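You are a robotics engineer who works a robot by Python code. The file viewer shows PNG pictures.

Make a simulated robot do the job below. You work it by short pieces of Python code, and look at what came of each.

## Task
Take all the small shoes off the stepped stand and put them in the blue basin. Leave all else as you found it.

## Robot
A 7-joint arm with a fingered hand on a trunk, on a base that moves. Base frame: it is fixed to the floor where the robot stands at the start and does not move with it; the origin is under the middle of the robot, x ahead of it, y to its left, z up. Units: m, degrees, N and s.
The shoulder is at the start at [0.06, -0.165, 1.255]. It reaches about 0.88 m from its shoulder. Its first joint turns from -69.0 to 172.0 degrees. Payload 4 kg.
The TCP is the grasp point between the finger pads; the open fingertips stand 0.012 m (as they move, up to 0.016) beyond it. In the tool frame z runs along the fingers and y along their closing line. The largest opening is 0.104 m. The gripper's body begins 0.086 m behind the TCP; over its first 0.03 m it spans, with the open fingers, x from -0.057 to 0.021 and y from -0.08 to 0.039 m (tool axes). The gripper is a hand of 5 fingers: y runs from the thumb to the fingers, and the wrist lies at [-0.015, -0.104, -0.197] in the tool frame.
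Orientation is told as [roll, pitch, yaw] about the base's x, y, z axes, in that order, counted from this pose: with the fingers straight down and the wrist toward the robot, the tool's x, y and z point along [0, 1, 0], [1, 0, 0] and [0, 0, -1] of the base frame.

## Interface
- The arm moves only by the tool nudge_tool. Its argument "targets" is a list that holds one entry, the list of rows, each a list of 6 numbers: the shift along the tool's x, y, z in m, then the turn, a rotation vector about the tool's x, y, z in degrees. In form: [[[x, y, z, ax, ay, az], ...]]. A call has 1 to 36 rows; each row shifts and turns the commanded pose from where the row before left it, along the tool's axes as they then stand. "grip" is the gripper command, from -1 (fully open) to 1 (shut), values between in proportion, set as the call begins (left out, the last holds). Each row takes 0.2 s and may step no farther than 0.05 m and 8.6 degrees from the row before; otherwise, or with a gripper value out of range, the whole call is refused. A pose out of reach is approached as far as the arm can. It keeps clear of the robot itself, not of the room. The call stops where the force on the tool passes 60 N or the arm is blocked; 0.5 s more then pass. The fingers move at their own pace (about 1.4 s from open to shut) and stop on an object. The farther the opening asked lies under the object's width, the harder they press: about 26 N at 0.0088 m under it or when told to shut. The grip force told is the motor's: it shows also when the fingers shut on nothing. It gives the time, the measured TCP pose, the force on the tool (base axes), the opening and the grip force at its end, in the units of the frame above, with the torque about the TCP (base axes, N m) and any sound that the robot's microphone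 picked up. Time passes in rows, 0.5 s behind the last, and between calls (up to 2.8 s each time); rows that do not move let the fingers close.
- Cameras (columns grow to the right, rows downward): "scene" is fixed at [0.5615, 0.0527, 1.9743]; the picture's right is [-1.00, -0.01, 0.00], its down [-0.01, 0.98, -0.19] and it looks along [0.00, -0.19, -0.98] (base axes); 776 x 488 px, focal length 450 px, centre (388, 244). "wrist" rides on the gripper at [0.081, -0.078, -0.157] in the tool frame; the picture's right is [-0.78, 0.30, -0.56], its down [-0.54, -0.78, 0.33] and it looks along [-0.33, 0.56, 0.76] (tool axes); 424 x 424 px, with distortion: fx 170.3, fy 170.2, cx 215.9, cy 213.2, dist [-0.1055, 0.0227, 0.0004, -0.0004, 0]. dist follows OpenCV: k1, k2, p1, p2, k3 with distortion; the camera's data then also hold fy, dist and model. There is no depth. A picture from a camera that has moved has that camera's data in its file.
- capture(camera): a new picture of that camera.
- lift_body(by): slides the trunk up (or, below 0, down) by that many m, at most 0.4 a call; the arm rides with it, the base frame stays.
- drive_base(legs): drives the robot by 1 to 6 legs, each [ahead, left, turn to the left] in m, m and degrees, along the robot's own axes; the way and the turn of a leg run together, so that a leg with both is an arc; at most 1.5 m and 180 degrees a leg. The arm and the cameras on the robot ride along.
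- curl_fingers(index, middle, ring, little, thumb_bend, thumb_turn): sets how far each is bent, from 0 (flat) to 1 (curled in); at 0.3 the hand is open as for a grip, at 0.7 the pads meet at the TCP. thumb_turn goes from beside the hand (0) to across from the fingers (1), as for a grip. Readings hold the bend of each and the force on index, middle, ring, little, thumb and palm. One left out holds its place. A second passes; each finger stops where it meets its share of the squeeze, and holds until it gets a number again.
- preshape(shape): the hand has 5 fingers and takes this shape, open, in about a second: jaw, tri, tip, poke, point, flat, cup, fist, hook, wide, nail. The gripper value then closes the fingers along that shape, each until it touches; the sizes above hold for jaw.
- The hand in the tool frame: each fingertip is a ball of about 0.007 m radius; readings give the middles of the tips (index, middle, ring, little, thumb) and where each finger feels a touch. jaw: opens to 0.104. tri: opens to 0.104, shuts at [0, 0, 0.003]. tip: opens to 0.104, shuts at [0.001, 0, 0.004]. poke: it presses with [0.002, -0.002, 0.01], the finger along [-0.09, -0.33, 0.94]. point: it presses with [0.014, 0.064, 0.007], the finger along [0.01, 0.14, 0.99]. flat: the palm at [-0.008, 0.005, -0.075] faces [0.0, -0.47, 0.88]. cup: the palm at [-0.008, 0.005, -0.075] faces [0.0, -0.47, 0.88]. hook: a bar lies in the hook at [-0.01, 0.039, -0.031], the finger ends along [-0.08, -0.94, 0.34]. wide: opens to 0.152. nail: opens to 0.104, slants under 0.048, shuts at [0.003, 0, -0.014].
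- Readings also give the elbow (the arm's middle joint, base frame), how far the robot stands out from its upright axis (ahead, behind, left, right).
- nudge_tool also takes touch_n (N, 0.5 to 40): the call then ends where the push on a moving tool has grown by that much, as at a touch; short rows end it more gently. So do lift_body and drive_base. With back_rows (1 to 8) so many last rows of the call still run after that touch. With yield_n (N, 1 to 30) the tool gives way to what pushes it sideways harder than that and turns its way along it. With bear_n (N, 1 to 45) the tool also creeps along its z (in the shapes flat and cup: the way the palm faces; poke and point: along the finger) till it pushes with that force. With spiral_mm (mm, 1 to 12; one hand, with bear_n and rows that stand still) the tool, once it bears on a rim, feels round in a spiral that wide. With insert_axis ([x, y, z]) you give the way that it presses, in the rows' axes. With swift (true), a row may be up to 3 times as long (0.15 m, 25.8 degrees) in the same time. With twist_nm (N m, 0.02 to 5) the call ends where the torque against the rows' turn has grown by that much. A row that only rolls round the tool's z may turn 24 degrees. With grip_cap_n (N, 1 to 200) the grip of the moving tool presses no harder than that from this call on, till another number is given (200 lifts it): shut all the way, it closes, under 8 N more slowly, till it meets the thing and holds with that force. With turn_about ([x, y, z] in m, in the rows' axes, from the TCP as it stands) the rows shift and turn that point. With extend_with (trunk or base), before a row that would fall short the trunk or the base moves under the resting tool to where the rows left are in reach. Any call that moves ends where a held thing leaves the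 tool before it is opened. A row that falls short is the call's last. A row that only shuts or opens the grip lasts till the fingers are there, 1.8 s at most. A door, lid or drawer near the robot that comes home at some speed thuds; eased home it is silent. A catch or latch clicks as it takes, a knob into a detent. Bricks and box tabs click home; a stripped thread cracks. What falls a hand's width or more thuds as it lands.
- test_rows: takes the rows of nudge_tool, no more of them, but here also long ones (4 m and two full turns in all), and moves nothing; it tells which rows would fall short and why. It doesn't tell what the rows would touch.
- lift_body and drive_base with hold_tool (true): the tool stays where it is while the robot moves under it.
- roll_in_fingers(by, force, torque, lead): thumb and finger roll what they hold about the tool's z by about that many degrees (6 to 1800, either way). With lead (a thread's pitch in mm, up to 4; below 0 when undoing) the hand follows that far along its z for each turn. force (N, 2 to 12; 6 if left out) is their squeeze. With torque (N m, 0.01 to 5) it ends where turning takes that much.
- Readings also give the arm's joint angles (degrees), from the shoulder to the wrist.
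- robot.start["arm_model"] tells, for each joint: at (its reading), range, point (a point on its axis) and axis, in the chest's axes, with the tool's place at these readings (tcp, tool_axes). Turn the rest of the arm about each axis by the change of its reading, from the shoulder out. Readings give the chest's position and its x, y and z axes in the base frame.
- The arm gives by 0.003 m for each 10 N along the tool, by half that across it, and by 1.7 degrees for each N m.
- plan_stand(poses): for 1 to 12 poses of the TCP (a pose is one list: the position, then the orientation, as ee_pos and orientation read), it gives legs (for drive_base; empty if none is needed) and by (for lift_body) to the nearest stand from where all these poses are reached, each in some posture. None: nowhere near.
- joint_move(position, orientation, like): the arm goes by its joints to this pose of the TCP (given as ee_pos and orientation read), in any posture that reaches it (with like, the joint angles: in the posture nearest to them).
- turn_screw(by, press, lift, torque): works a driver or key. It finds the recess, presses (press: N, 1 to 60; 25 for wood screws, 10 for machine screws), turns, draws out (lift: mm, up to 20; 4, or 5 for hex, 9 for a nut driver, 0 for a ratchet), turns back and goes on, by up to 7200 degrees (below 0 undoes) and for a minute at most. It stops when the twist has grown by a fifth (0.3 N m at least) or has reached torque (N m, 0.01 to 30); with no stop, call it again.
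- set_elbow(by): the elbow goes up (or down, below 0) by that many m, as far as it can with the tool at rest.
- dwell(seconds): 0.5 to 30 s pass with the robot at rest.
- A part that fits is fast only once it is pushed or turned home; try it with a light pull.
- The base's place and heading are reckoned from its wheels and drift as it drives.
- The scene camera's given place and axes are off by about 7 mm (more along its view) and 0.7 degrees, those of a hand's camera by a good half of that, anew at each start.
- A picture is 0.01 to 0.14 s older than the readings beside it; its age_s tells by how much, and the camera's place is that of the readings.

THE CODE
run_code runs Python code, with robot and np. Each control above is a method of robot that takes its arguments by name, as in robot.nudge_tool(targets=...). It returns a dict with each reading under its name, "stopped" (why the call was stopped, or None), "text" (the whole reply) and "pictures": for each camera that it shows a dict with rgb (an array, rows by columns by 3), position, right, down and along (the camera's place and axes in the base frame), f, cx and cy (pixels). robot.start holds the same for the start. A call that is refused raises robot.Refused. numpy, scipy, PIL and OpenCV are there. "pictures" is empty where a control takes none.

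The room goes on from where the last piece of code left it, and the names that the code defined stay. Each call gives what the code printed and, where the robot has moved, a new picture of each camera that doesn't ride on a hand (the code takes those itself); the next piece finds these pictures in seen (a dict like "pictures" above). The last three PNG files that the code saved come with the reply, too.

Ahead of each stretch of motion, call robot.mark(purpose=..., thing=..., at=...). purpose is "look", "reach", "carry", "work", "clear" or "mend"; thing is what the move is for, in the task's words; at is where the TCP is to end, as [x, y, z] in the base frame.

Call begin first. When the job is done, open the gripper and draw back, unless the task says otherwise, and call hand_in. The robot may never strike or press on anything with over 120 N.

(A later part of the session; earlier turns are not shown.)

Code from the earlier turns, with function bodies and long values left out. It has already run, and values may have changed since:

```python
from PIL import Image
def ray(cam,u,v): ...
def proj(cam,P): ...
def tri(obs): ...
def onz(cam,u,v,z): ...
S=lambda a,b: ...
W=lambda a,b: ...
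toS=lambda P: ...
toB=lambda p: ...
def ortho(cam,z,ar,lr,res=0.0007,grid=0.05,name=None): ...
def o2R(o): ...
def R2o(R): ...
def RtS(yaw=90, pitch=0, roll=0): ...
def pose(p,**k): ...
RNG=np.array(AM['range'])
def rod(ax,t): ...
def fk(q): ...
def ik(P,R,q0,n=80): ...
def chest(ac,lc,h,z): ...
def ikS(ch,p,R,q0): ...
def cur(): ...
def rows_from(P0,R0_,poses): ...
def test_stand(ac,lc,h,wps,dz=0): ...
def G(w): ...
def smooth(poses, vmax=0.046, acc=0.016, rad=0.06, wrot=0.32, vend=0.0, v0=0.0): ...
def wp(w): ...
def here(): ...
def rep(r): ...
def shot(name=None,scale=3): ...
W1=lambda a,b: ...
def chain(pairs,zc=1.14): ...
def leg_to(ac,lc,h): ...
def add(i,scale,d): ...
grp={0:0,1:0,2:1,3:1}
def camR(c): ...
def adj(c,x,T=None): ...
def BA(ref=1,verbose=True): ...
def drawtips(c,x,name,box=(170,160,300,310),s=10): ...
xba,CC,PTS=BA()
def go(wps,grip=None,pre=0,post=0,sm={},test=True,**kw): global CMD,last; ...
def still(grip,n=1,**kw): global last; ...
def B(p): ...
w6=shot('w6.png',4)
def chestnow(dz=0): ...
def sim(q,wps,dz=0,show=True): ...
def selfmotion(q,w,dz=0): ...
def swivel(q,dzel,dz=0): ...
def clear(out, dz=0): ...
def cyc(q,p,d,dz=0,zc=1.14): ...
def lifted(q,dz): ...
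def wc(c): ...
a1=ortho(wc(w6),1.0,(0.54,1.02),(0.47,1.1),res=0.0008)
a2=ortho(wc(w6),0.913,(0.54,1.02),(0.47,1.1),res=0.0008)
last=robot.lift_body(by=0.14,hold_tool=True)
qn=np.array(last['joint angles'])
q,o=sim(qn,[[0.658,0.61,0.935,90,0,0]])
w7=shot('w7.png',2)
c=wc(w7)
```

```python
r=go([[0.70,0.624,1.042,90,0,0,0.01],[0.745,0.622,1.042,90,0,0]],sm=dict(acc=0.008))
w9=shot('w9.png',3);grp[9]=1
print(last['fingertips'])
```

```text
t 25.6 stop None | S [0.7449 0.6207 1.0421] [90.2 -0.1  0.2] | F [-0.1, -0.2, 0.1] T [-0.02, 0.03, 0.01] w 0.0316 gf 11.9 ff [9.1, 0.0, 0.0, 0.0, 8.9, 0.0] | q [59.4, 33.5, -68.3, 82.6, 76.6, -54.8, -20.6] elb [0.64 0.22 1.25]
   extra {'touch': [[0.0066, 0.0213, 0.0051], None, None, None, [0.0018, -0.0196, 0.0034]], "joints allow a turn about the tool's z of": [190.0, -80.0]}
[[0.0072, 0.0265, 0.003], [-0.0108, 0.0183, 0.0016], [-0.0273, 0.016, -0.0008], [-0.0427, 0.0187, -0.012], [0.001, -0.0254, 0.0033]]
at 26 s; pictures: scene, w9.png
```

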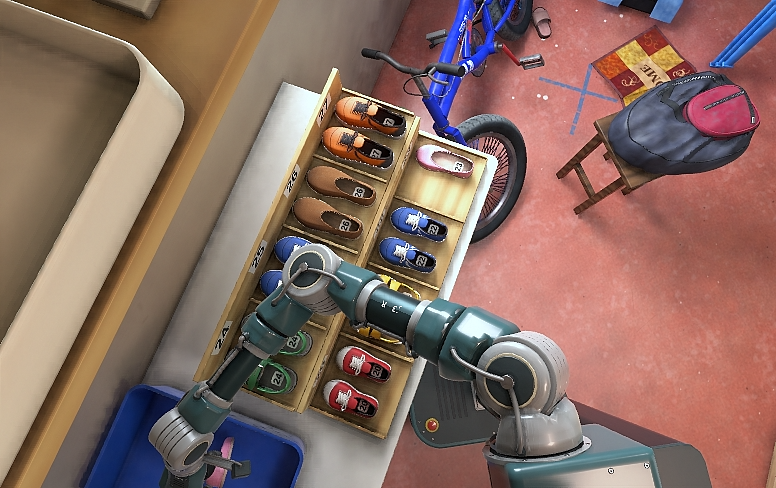

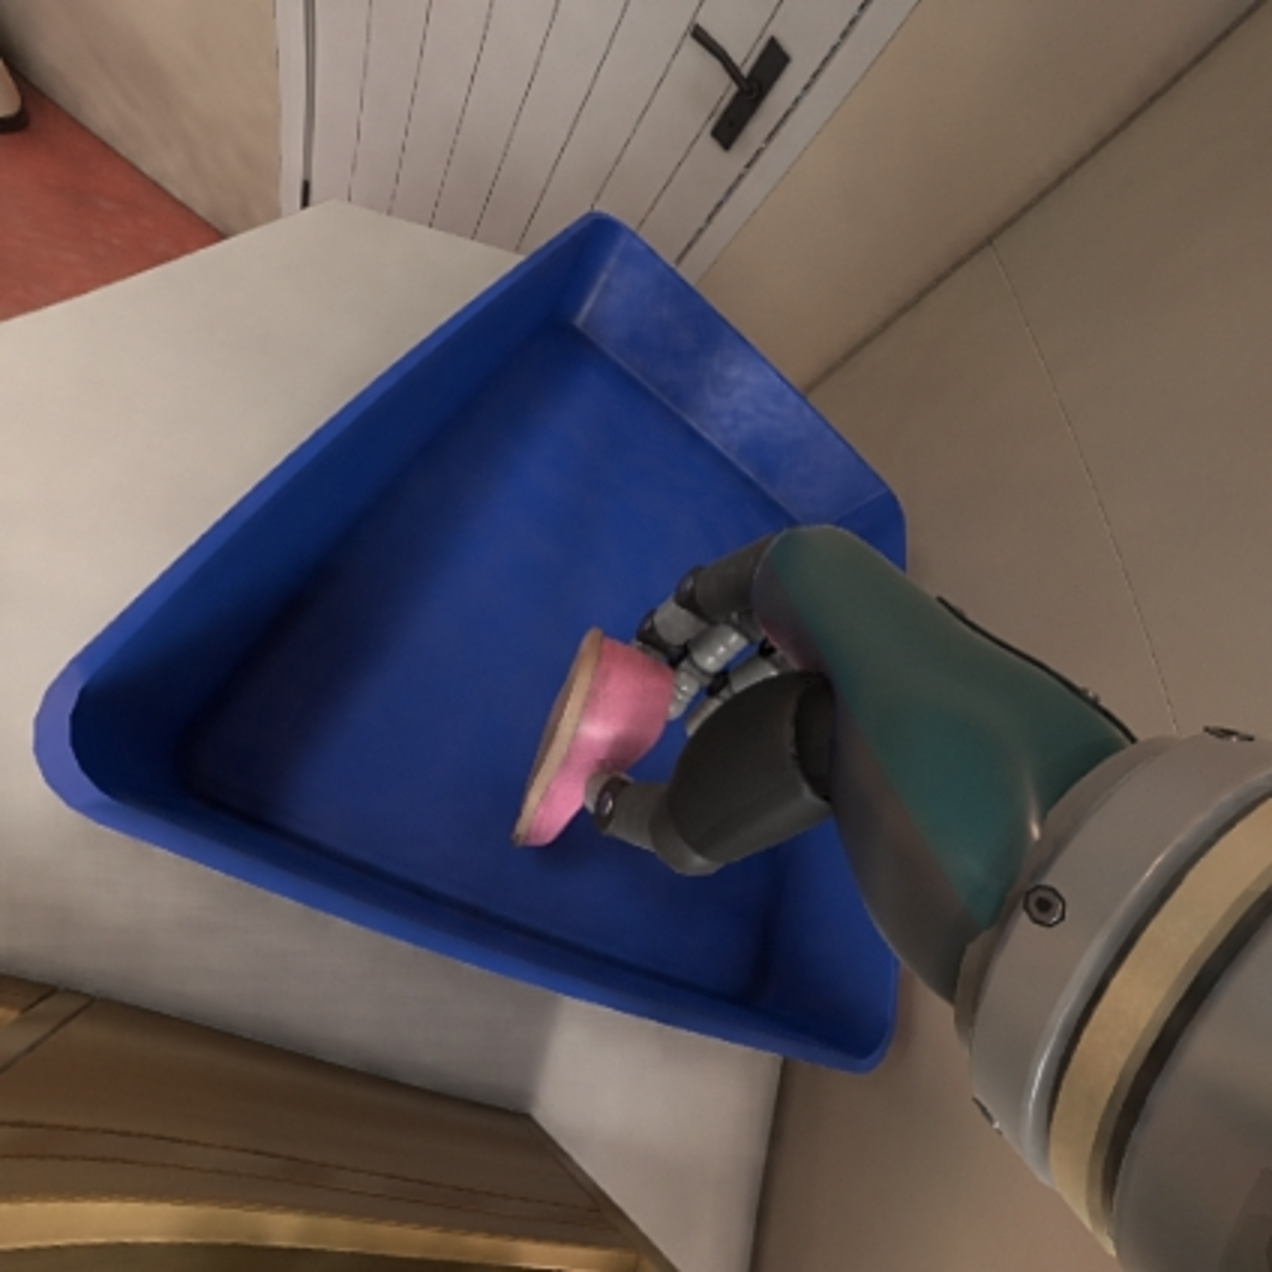

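```python
r=go([[0.76,0.622,1.034,90,0,0,0.008],[0.758,0.622,1.022,90,0,0,0.005],[0.724,0.62,1.013,90,0,0],[0.692,0.618,0.995,90,0,0],[0.669,0.615,0.968,90,0,0],[0.657,0.612,0.94,90,0,0]],touch_n=7,sm=dict(vmax=0.008,acc=0.008))
w10=shot('w10.png',3);grp[10]=1
```

```text
t 32.5 stop None | S [0.6558 0.6129 0.9418] [90.2  0.  -0. ] | F [-0.5, -0.3, 0.8] T [-0.02, -0.06, -0.05] w 0.0277 gf 12.1 ff [9.9, 1.0, 0.0, 0.0, 10.3, 0.1] | q [47.5, 33.6, -73.5, 90.3, 60.7, -44.8, -9.4] elb [0.61 0.2  1.19]
   extra {'touch': [[0.0062, 0.0204, 0.0045], [-0.0062, 0.0201, 0.0087], None, None, [-0.0007, -0.0202, 0.0042]], "joints allow a turn about the tool's z of": [140.0, -150.0]}
at 33 s; pictures: scene, w10.png
```

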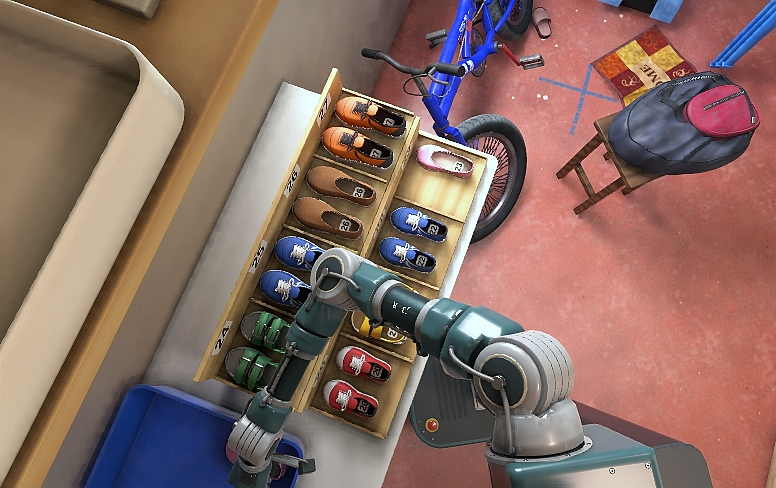

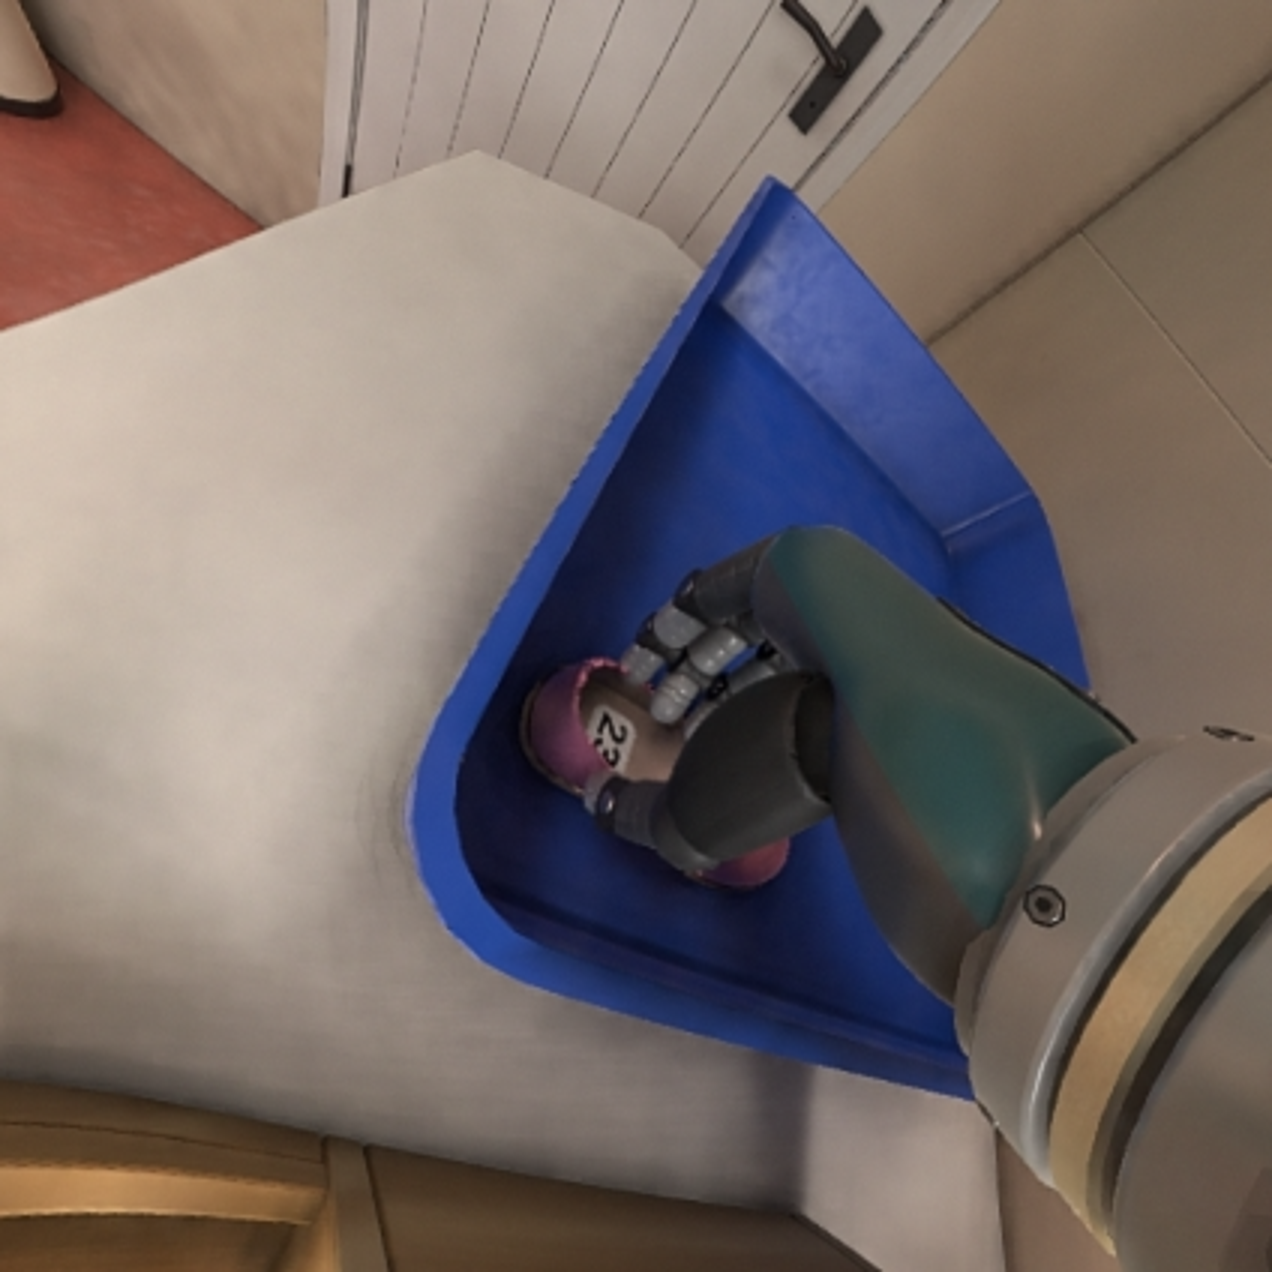

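```python
r=go([[0.657,0.606,0.93,90,0,0]],touch_n=3,sm=dict(vmax=0.005,acc=0.005))
robot.mark(purpose='clear',thing='left pink shoe (size 23)',at=B([0.657,0.606,1.12]))
r=still(G(0.056))
def check(wps):
    q,o=sim(np.array(last['joint angles']),wps,show=False);Q=np.array([x[0] for x in o])
    print('  sim err',round(max(x[1] for x in o),3),'clear',clear(o),'lim',np.minimum(Q-RNG[:,0],RNG[:,1]-Q).min(0).round(0),'q',q.round(0),'elb',o[-1][2].round(2),'elbmax',round(max(x[2][2] for x in o),2))
    return o
p,_=here()
path=[[p[0],p[1],1.125,90,0,0,0.07],[0.63,0.3,1.125,90,0,0,0.15],[0.53,-0.176,1.11,90,0,0,0.08],[0.53,-0.176,0.985,90,0,0]]
o=check(path)
```

```text
t 34.0 stop stopped in row 3: the force on the tool changed by as much as was asked; the commanded pose now lies on the row's line, as far along as the tool got | S [0.6566 0.6063 0.9335] [90.1  0.1  0.1] | F [-0.2, 0.2, 1.1] T [0.03, -0.04, -0.01] w 0.0282 gf 12.2 ff [11.2, 1.0, 0.1, 0.0, 9.7, 0.0] | q [46.6, 34.0, -73.6, 89.9, 60.9, -43.9, -10.3] elb [0.61 0.2  1.2 ]
   extra {'touch': [[0.0056, 0.0207, 0.0051], [-0.0066, 0.0212, 0.0082], None, None, [-0.001, -0.0192, 0.0035]], "joints allow a turn about the tool's z of": [140.0, -150.0], 'stopped in row 3': "the force on the tool changed by as much as was asked; the commanded pose now lies on the row's line, as far along as the tool got"}
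t 35.7 stop None | S [0.656  0.6079 0.9359] [90.  -0.1  0.5] | F [-0.3, -1.1, 4.6] T [0.16, -0.07, -0.1] w 0.0607 gf 0.1 ff [3.5, 5.6, 0.0, 0.1, 0.0, 0.1] | q [46.8, 34.0, -73.4, 90.0, 60.9, -43.8, -10.2] elb [0.61 0.2  1.2 ]
   extra {'mean force': [0.04, -0.53, 1.83], 'touch': [[0.0077, 0.0372, 0.0066], [-0.0073, 0.0377, 0.0099], None, None, None], "joints allow a turn about the tool's z of": [140.0, -150.0]}
  sim err 0.0 clear 0.083 lim [82. 17.  6. 13. 11. 33. 26.] q [  88.  115. -141.   57.  153.  -78. -146.] elb [ 0.38 -0.1   1.38] elbmax 1.5
at 36 s; pictures: scene
```

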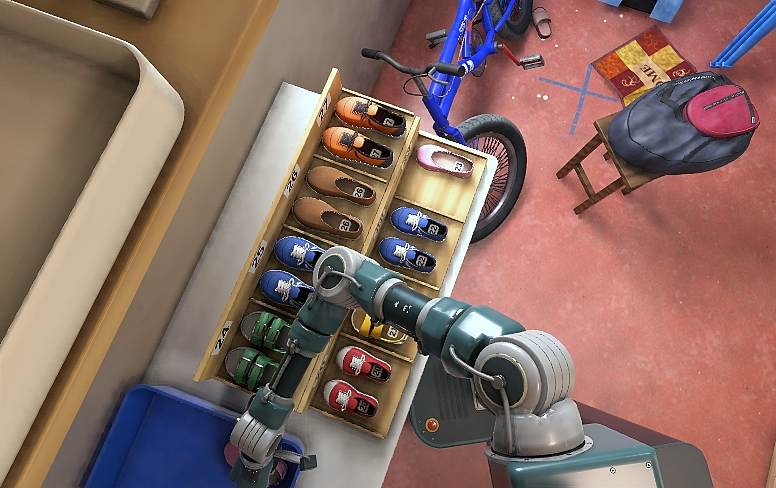

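```python
w11=shot('w11.png',3);grp[11]=1
print(last['fingertips'])
```

```text
[[0.0062, 0.042, 0.0042], [-0.0106, 0.037, 0.0031], [-0.0283, 0.0349, -0.0003], [-0.0425, 0.0378, -0.0107], [0.0006, -0.0356, 0.0033]]
at 36 s; pictures: w11.png
```

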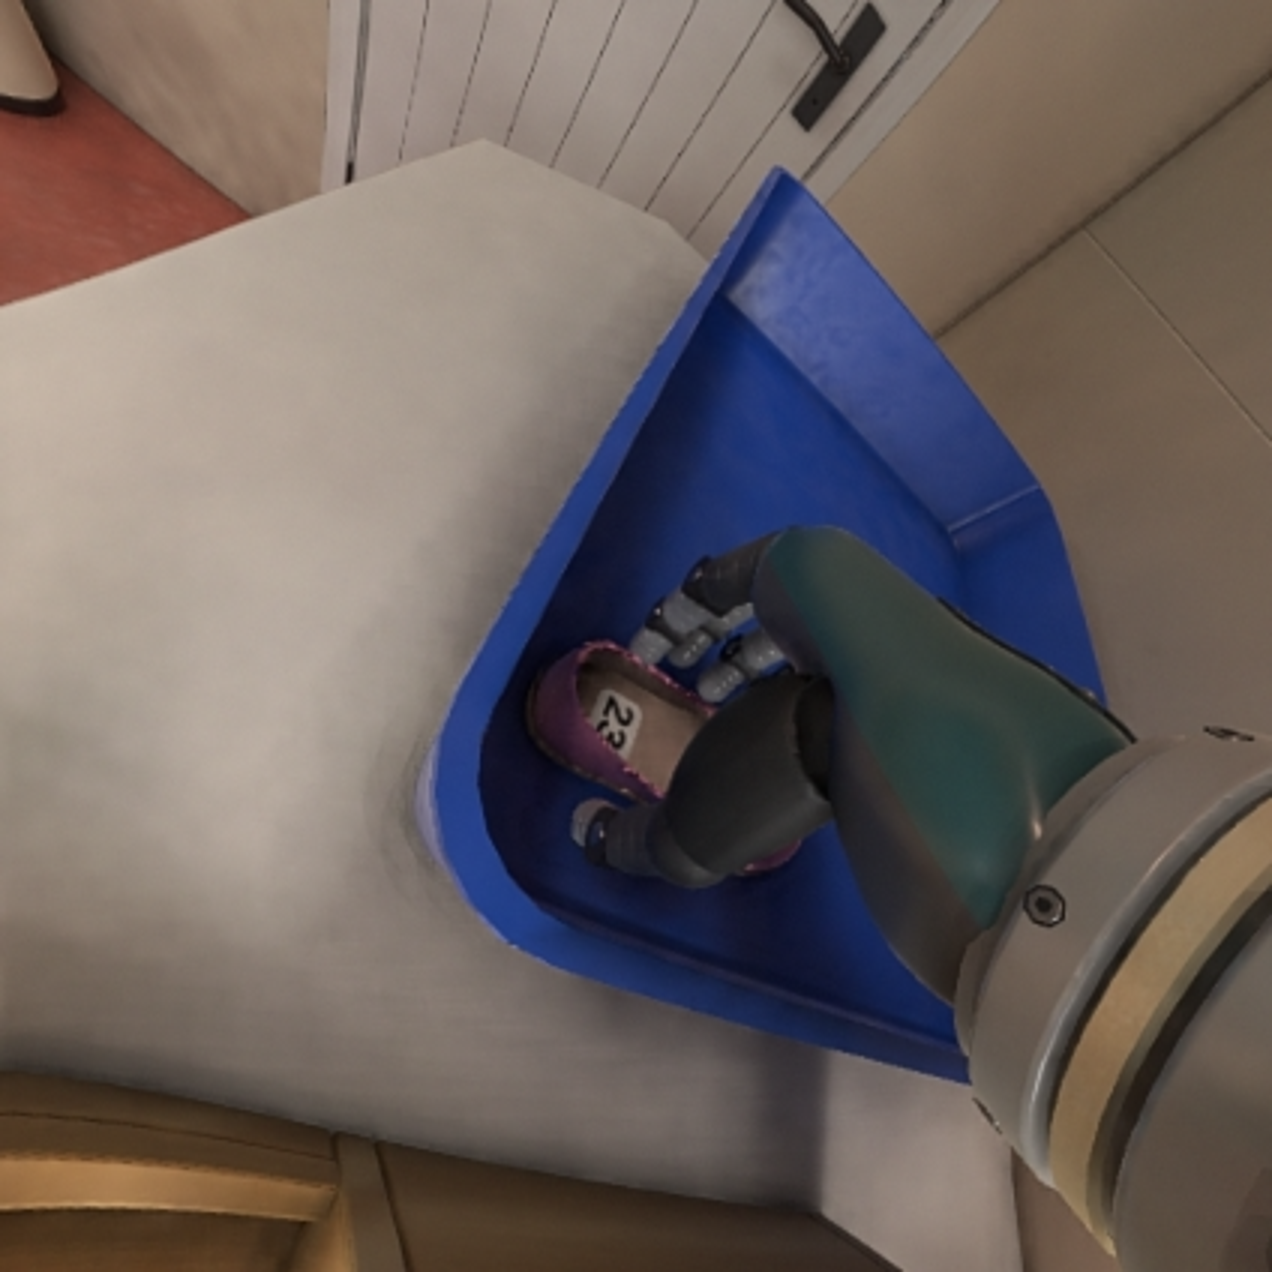

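```python
r=go([[0.656,0.606,1.03,90,0,0]],grip=G(0.064),sm=dict(acc=0.01))
w12=shot('w12.png',3);grp[12]=1
print(last['fingertips'])
```

```text
t 37.6 stop None | S [0.6548 0.6047 1.0294] [90.2 -0.1  0.2] | F [0.7, 0.4, 0.0] T [-0.01, -0.03, 0.0] w 0.0641 gf 0.0 ff [0.0, 0.0, 0.0, 0.0, 0.0, 0.0] | q [53.1, 37.6, -69.6, 100.9, 63.6, -54.5, -4.0] elb [0.63 0.18 1.22]
   extra {"joints allow a turn about the tool's z of": [100.0, -170.0]}
[[0.0068, 0.0399, 0.0041], [-0.0113, 0.0388, 0.004], [-0.0274, 0.0397, 0.0011], [-0.044, 0.0422, -0.0126], [-0.0002, -0.0391, 0.0035]]
at 38 s; pictures: scene, w12.png
```

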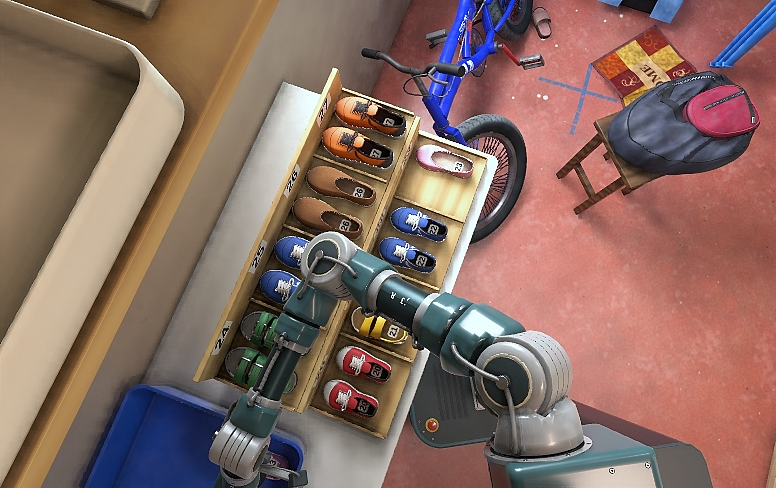

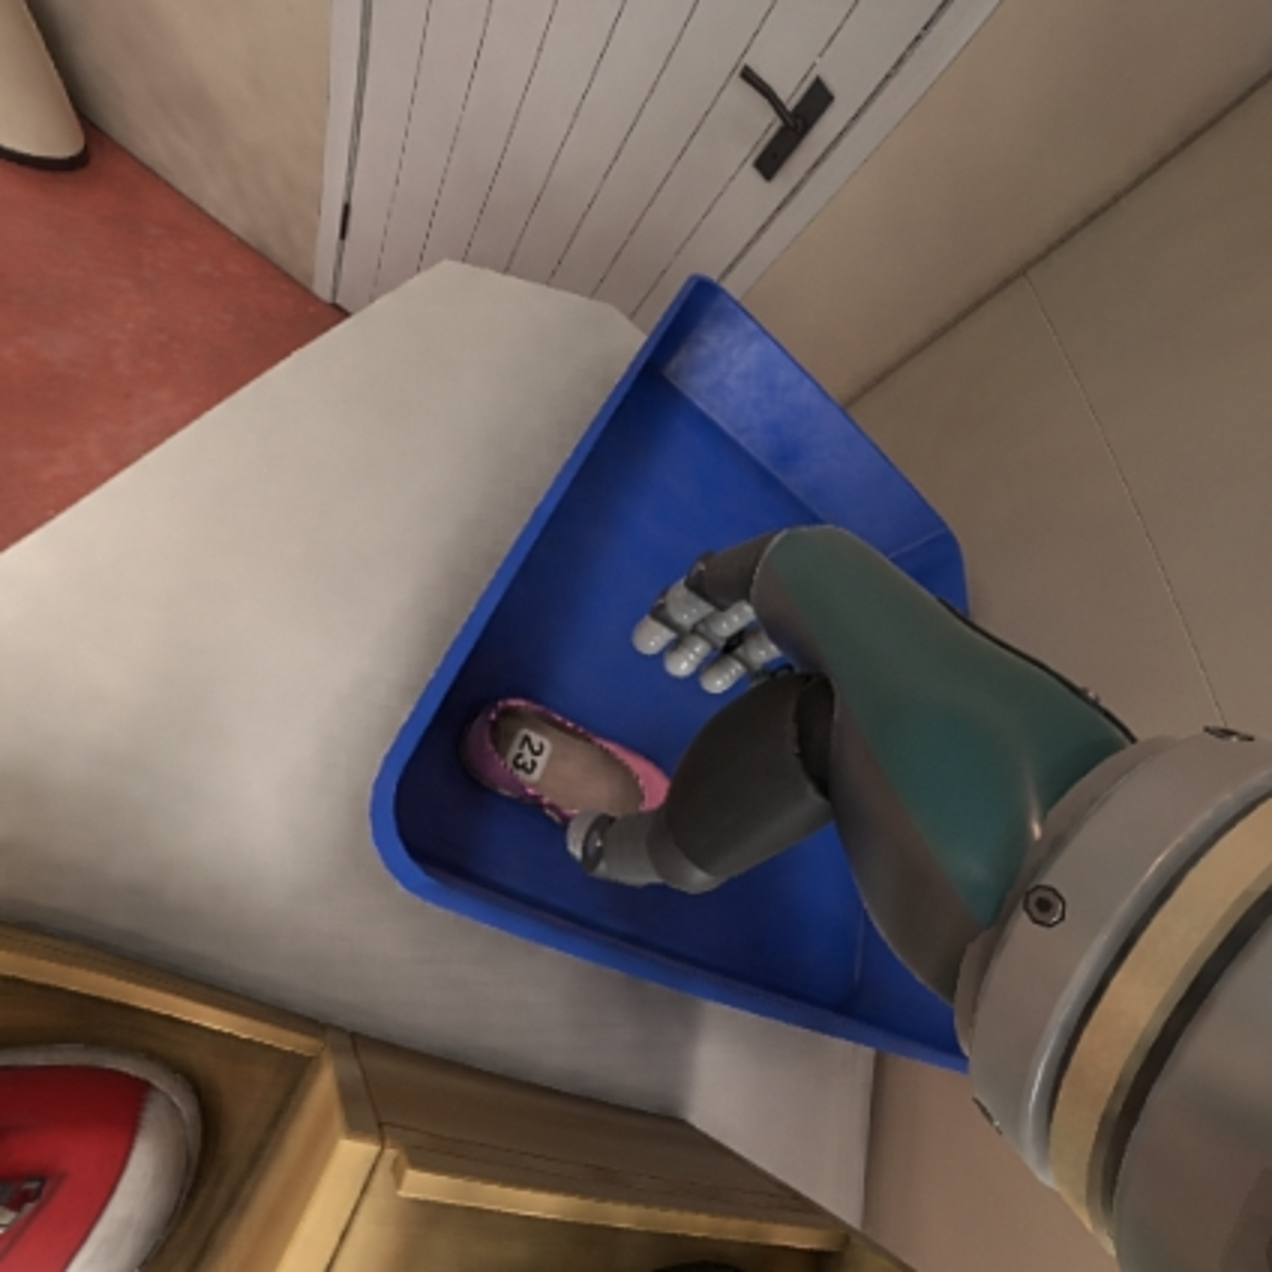

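```python
P,e=tri([(wc(w11),617/3-.5,722/3-.5),(wc(w12),528/3-.5,756/3-.5)]);print('label',toS(P),e,toS(onz(wc(w12),528/3-.5,756/3-.5,0.921)))
a2=ortho(wc(w12),0.918,(0.56,1.0),(0.5,1.05),res=0.0008,name='o1.png')
robot.mark(purpose='reach',thing='right pink shoe (size 23)',at=B([0.53,-0.176,0.936]))
path=[[0.655,0.605,1.125,90,0,0,0.07],[0.63,0.3,1.125,90,0,0,0.15],[0.53,-0.176,1.11,90,0,0,0.08],[0.53,-0.176,0.975,90,0,0]]
o=check(path)
r=go(path)
w13=shot('w13.png',3);grp[13]=1
a1=ortho(wc(w13),0.925,(0.42,0.63),(-0.25,0.0),res=0.0003,grid=0.02,name='o2.png')
```

```text
label [0.6497 0.6095 0.9261] [0.0001, 0.0001] [0.6513 0.611  0.921 ]
  sim err 0.0 clear 0.149 lim [80. 17.  3. 13. 10. 33. 25.] q [  90.  114. -144.   55.  154.  -78. -147.] elb [ 0.38 -0.1   1.38] elbmax 1.5
t 43.3 stop None | S [ 0.5296 -0.1738  0.9771] [89.9 -0.1 -0.1] | F [0.4, -0.4, -0.1] T [0.01, 0.02, -0.04] w 0.0641 gf 0.1 ff [0.1, 0.1, 0.0, 0.0, 0.1, 0.0] | q [103.6, 124.2, -133.0, 59.4, 129.5, -83.3, -135.5] elb [ 0.33 -0.09  1.34]
   extra {"joints allow a turn about the tool's z of": [130.0, -60.0]}
at 43 s; pictures: scene, o1.png, w13.png, o2.png
```

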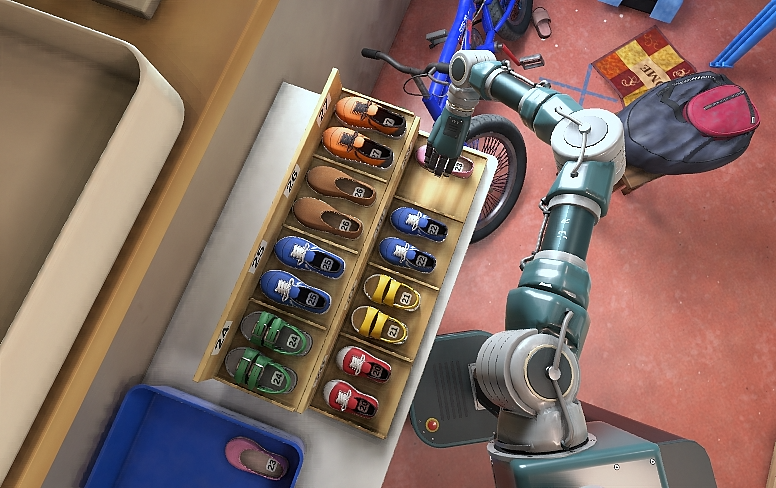

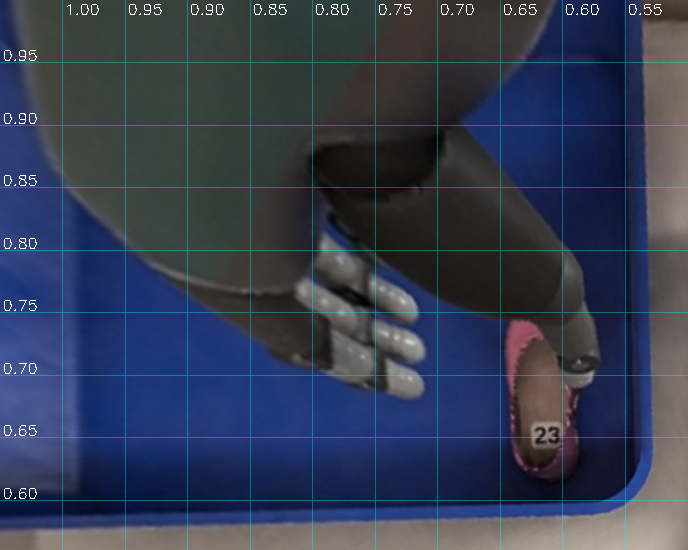

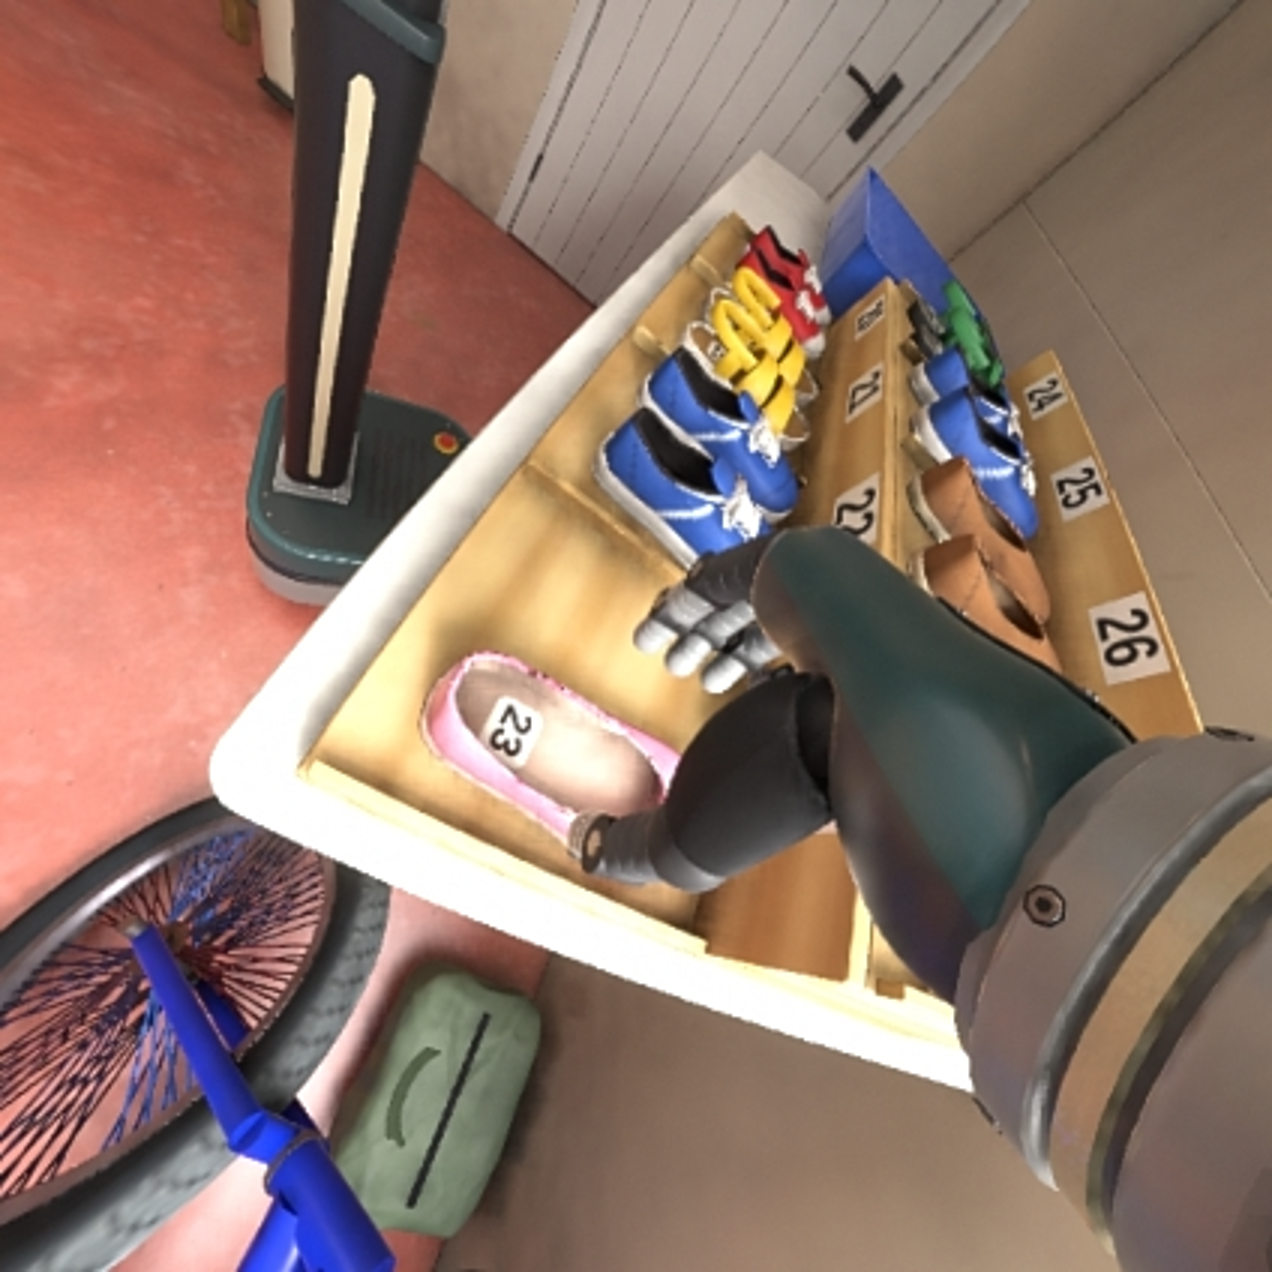

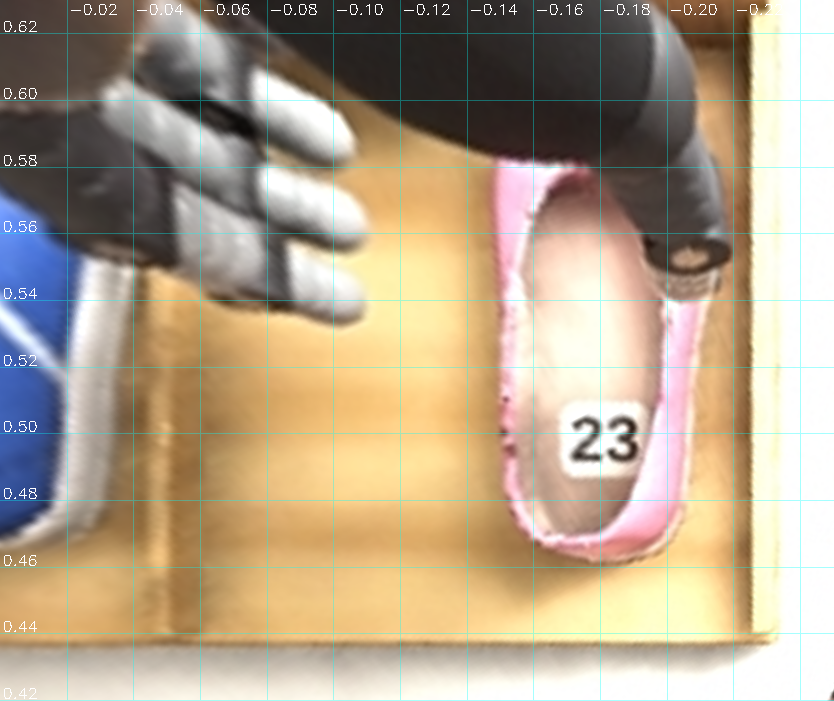

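```python
SL=dict(vmax=0.01,acc=0.01)
r=go([[0.53,-0.177,0.936,90,0,0]],touch_n=5,sm=SL)
if not r['stopped']:
    r=still(1,grip_cap_n=16);print(r['fingertips'])
c=shot('w.png',3)
```

```text
t 45.2 stop None | S [ 0.5296 -0.1772  0.9361] [89.9 -0.1 -0.1] | F [-0.2, -0.7, 0.0] T [-0.01, 0.01, 0.02] w 0.0641 gf 0.0 ff [0.1, 0.0, 0.0, 0.0, 0.0, 0.1] | q [116.4, 125.6, -138.0, 52.6, 121.6, -85.7, -136.9] elb [ 0.33 -0.08  1.29]
   extra {"joints allow a turn about the tool's z of": [140.0, -50.0]}
t 46.5 stop None | S [ 0.5297 -0.1766  0.9366] [89.9 -0.1 -0.1] | F [-0.1, 0.1, 0.6] T [-0.01, -0.01, 0.0] w 0.0476 gf 9.0 ff [1.3, 0.1, 0.0, 0.0, 0.8, 0.0] | q [116.3, 125.6, -138.0, 52.7, 121.6, -85.7, -136.9] elb [ 0.33 -0.08  1.29]
   extra {'mean force': [-0.03, 0.09, 0.08], 'touch': [[0.0059, 0.0182, 0.0038], None, None, None, [-0.0003, -0.0297, 0.0038]], "joints allow a turn about the tool's z of": [140.0, -50.0]}
[[0.0049, 0.0237, 0.0039], [-0.0111, 0.0315, 0.0036], [-0.0286, 0.0272, 0.0005], [-0.0426, 0.0281, -0.0112], [0.0008, -0.0366, 0.0031]]
at 47 s; pictures: scene, w.png
```

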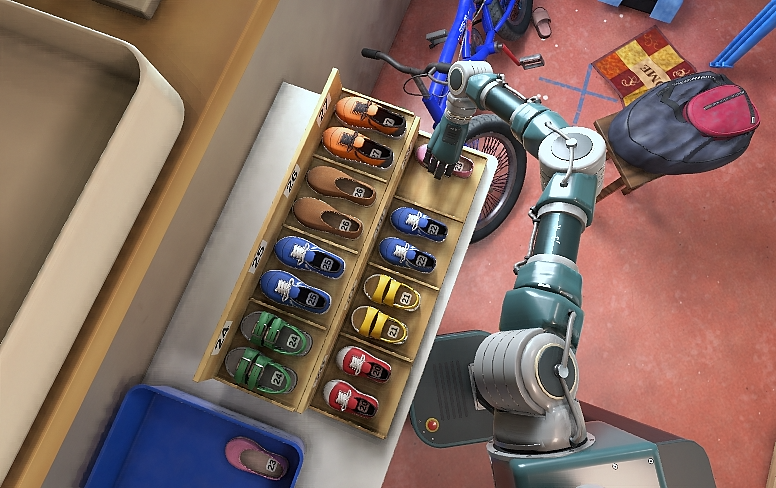

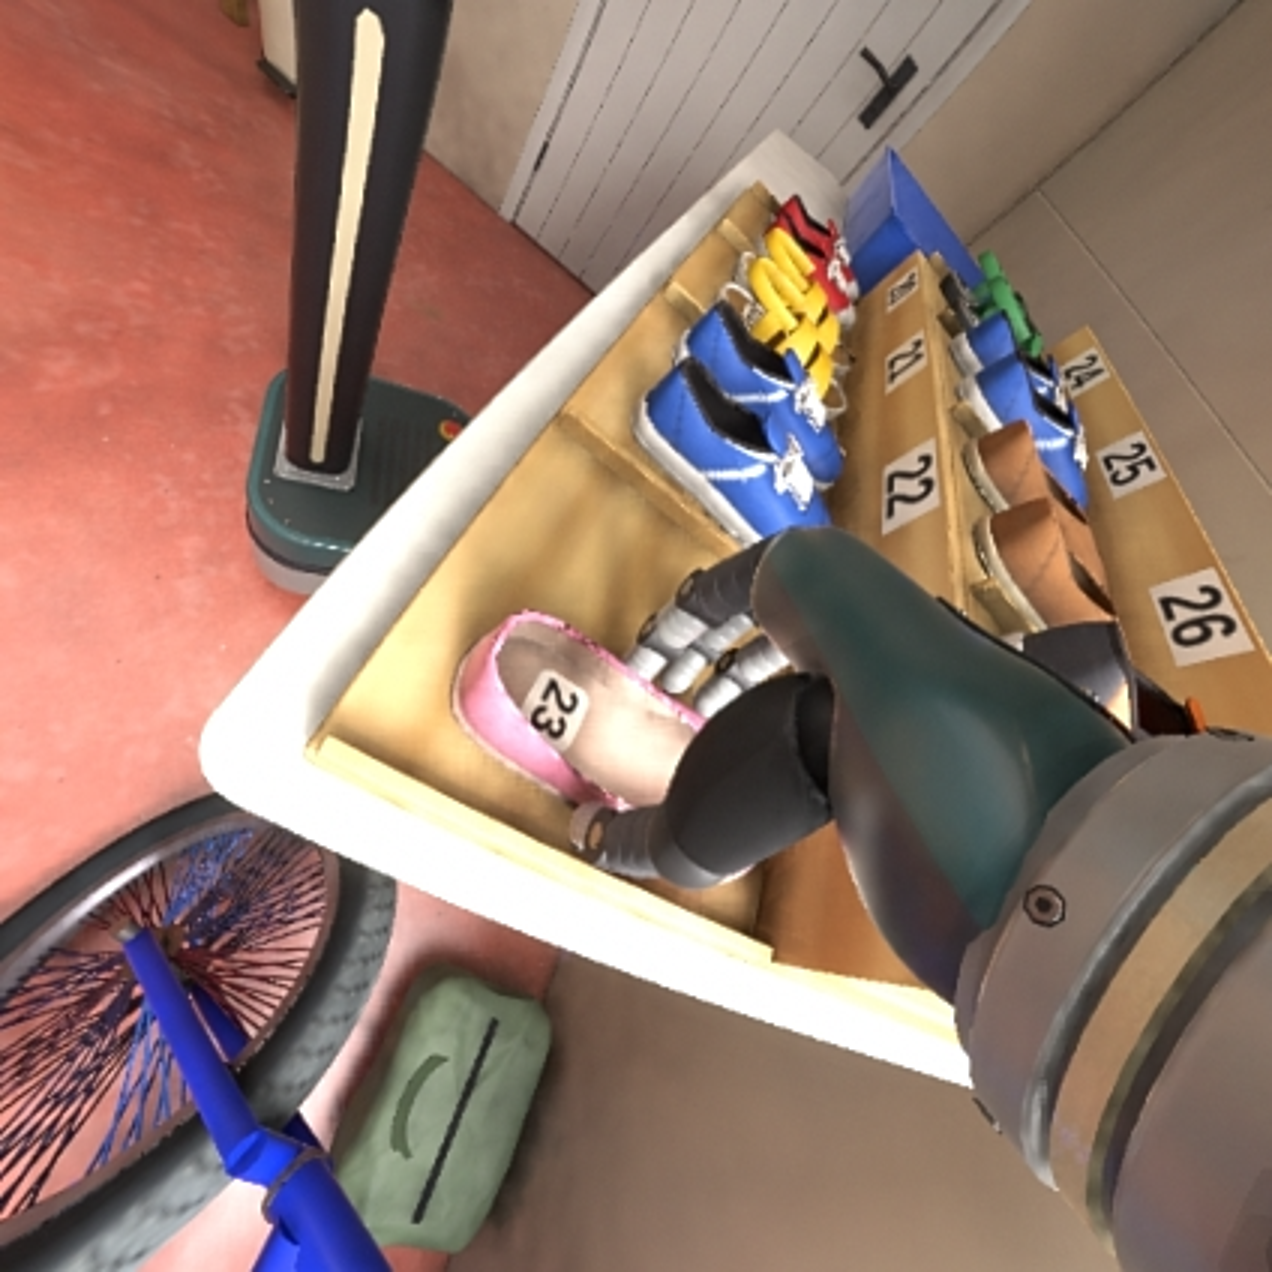

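```python
def sc(c=None):
    c=c or robot.capture(camera='scene')['pictures']['scene']
    o=dict(CC['s']);o['rgb']=c['rgb'];return o
_=ortho(sc(),0.925,(0.56,1.0),(0.5,0.85),res=0.0006,grid=0.025,name='o1.png')
robot.mark(purpose='carry',thing='right pink shoe (size 23) to the blue basin',at=B([0.68,0.667,0.934]))
path=[[0.524,-0.177,1.125,90,0,0,0.08],[0.64,0.3,1.135,90,0,0,0.15],[0.68,0.692,1.135,90,0,0,0.1],[0.68,0.692,0.98,90,0,0]]
o=check(path)
r=go(path,pre=3)
c=shot('w.png',3)
```

```text
sim err 0.0 clear 0.137 lim [57. 12. 12. 15. 37. 22. 36.] q [ 71.  23. -98.  77.  79. -35.  -6.] elb [0.66 0.29 1.28] elbmax 1.4
t 54.0 stop None | S [0.6808 0.6921 0.9812] [89.9  0.  -0.1] | F [0.9, 0.1, 0.3] T [-0.04, 0.01, -0.01] w 0.0399 gf 15.6 ff [11.6, 2.8, 1.2, 0.0, 15.1, 0.0] | q [73.5, 22.6, -102.1, 77.5, 80.5, -32.2, -3.6] elb [0.66 0.29 1.3 ]
   extra {'touch': [[0.0058, 0.0198, 0.004], [-0.01, 0.0224, 0.0054], [-0.0229, 0.0219, 0.0078], None, [0.0019, -0.0281, 0.004]], "joints allow a turn about the tool's z of": [0.0, 0.0]}
at 54 s; pictures: scene, o1.png, w.png
```

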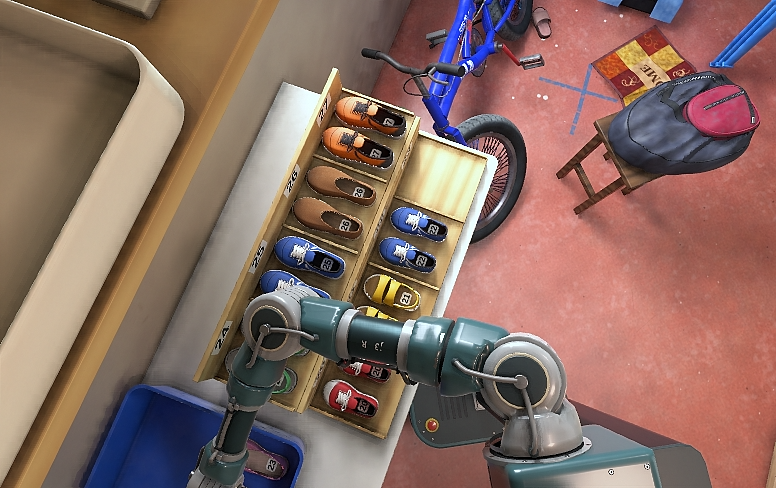

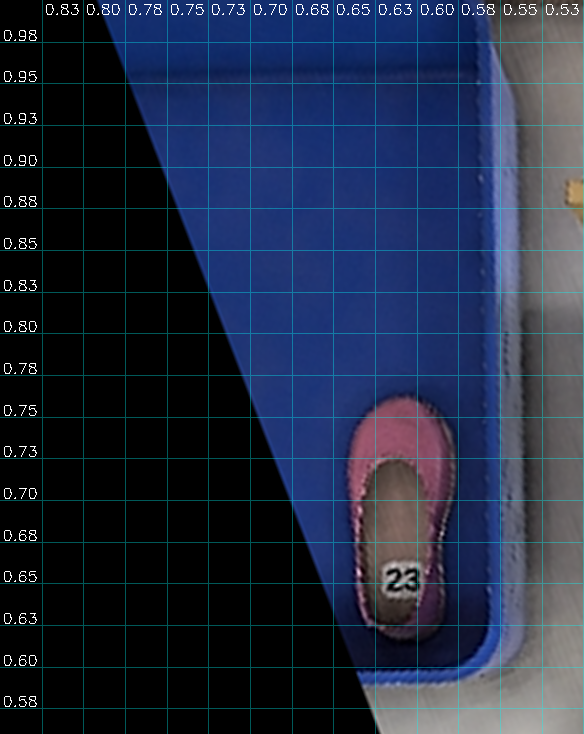

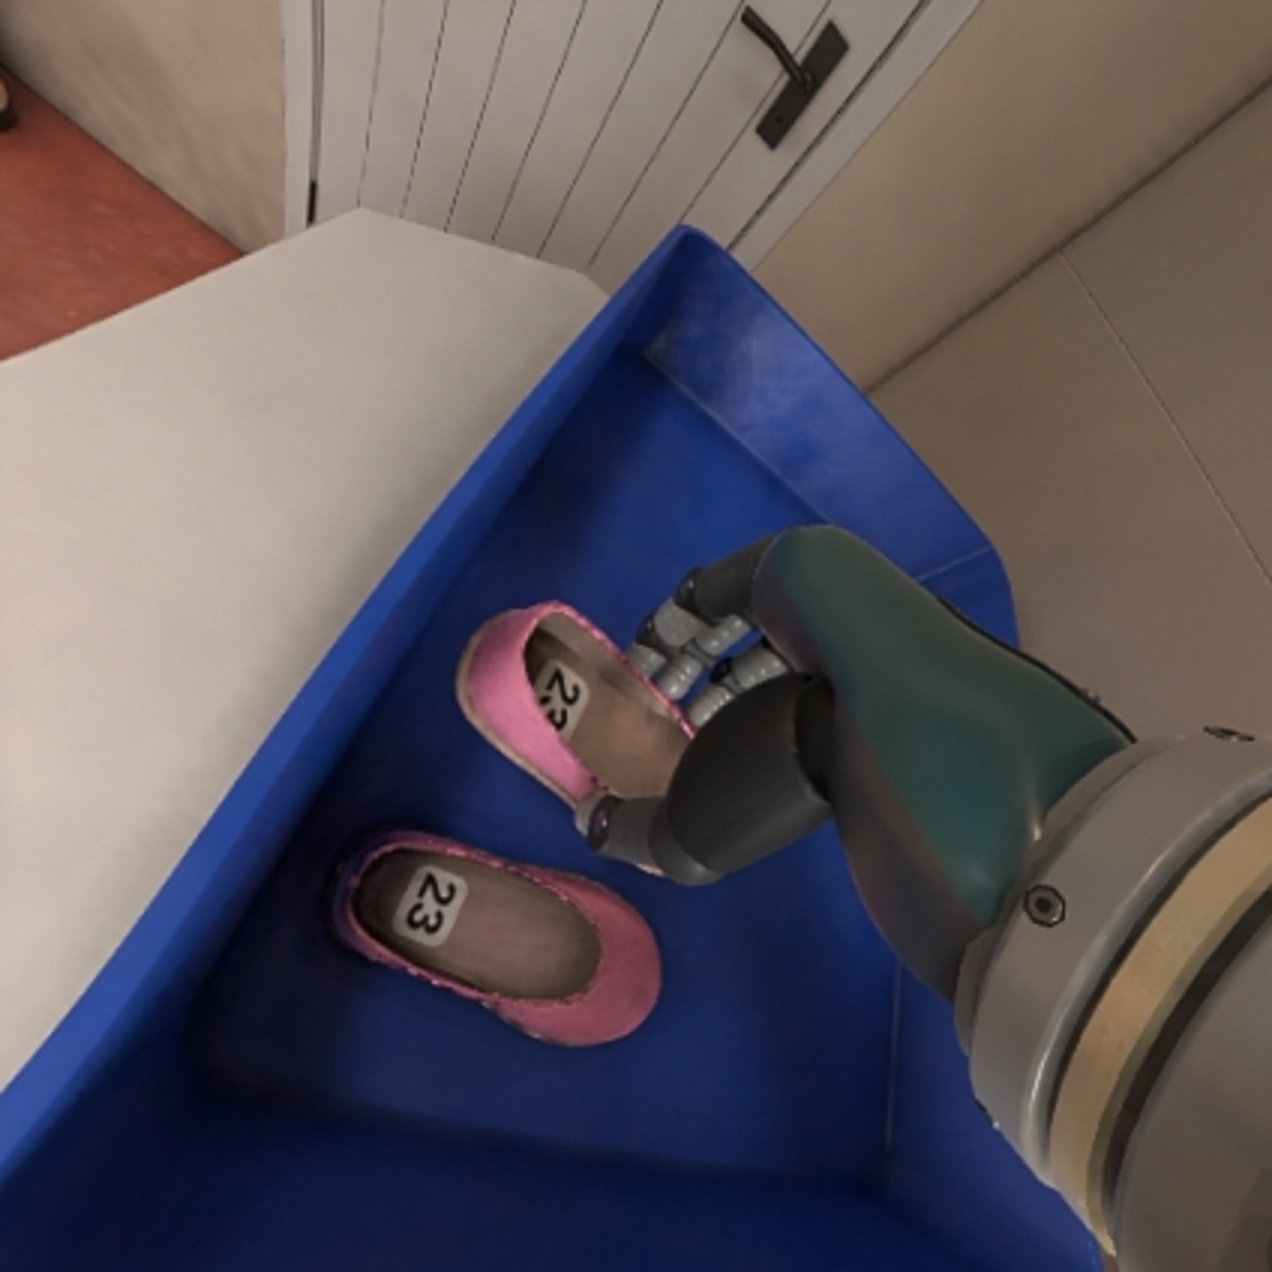

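```python
r=go([[0.68,0.686,0.938,90,0,0,0.006],[0.68,0.665,0.937,90,0,0,0.004],[0.68,0.665,0.929,90,0,0]],touch_n=4,sm=SL)
c=shot('w.png',3)
```

```text
t 57.4 stop stopped in row 7: the force on the tool changed by as much as was asked; the commanded pose now lies on the row's line, as far along as the tool got | S [0.6802 0.668  0.9341] [90.2 -0.1  0. ] | F [0.9, 1.6, -0.1] T [-0.04, -0.11, 0.08] w 0.0399 gf 16.5 ff [11.3, 3.4, 4.6, 0.0, 14.8, 0.0] | q [69.2, 24.1, -103.7, 76.0, 79.3, -27.7, -6.4] elb [0.66 0.28 1.28]
   extra {'touch': [[0.0065, 0.0197, 0.0038], [-0.0111, 0.0222, 0.0047], [-0.0263, 0.0224, 0.0066], None, [0.0, -0.0275, 0.0043]], "joints allow a turn about the tool's z of": [0.0, 0.0], 'stopped in row 7': "the force on the tool changed by as much as was asked; the commanded pose now lies on the row's line, as far along as the tool got"}
at 57 s; pictures: scene, w.png
```

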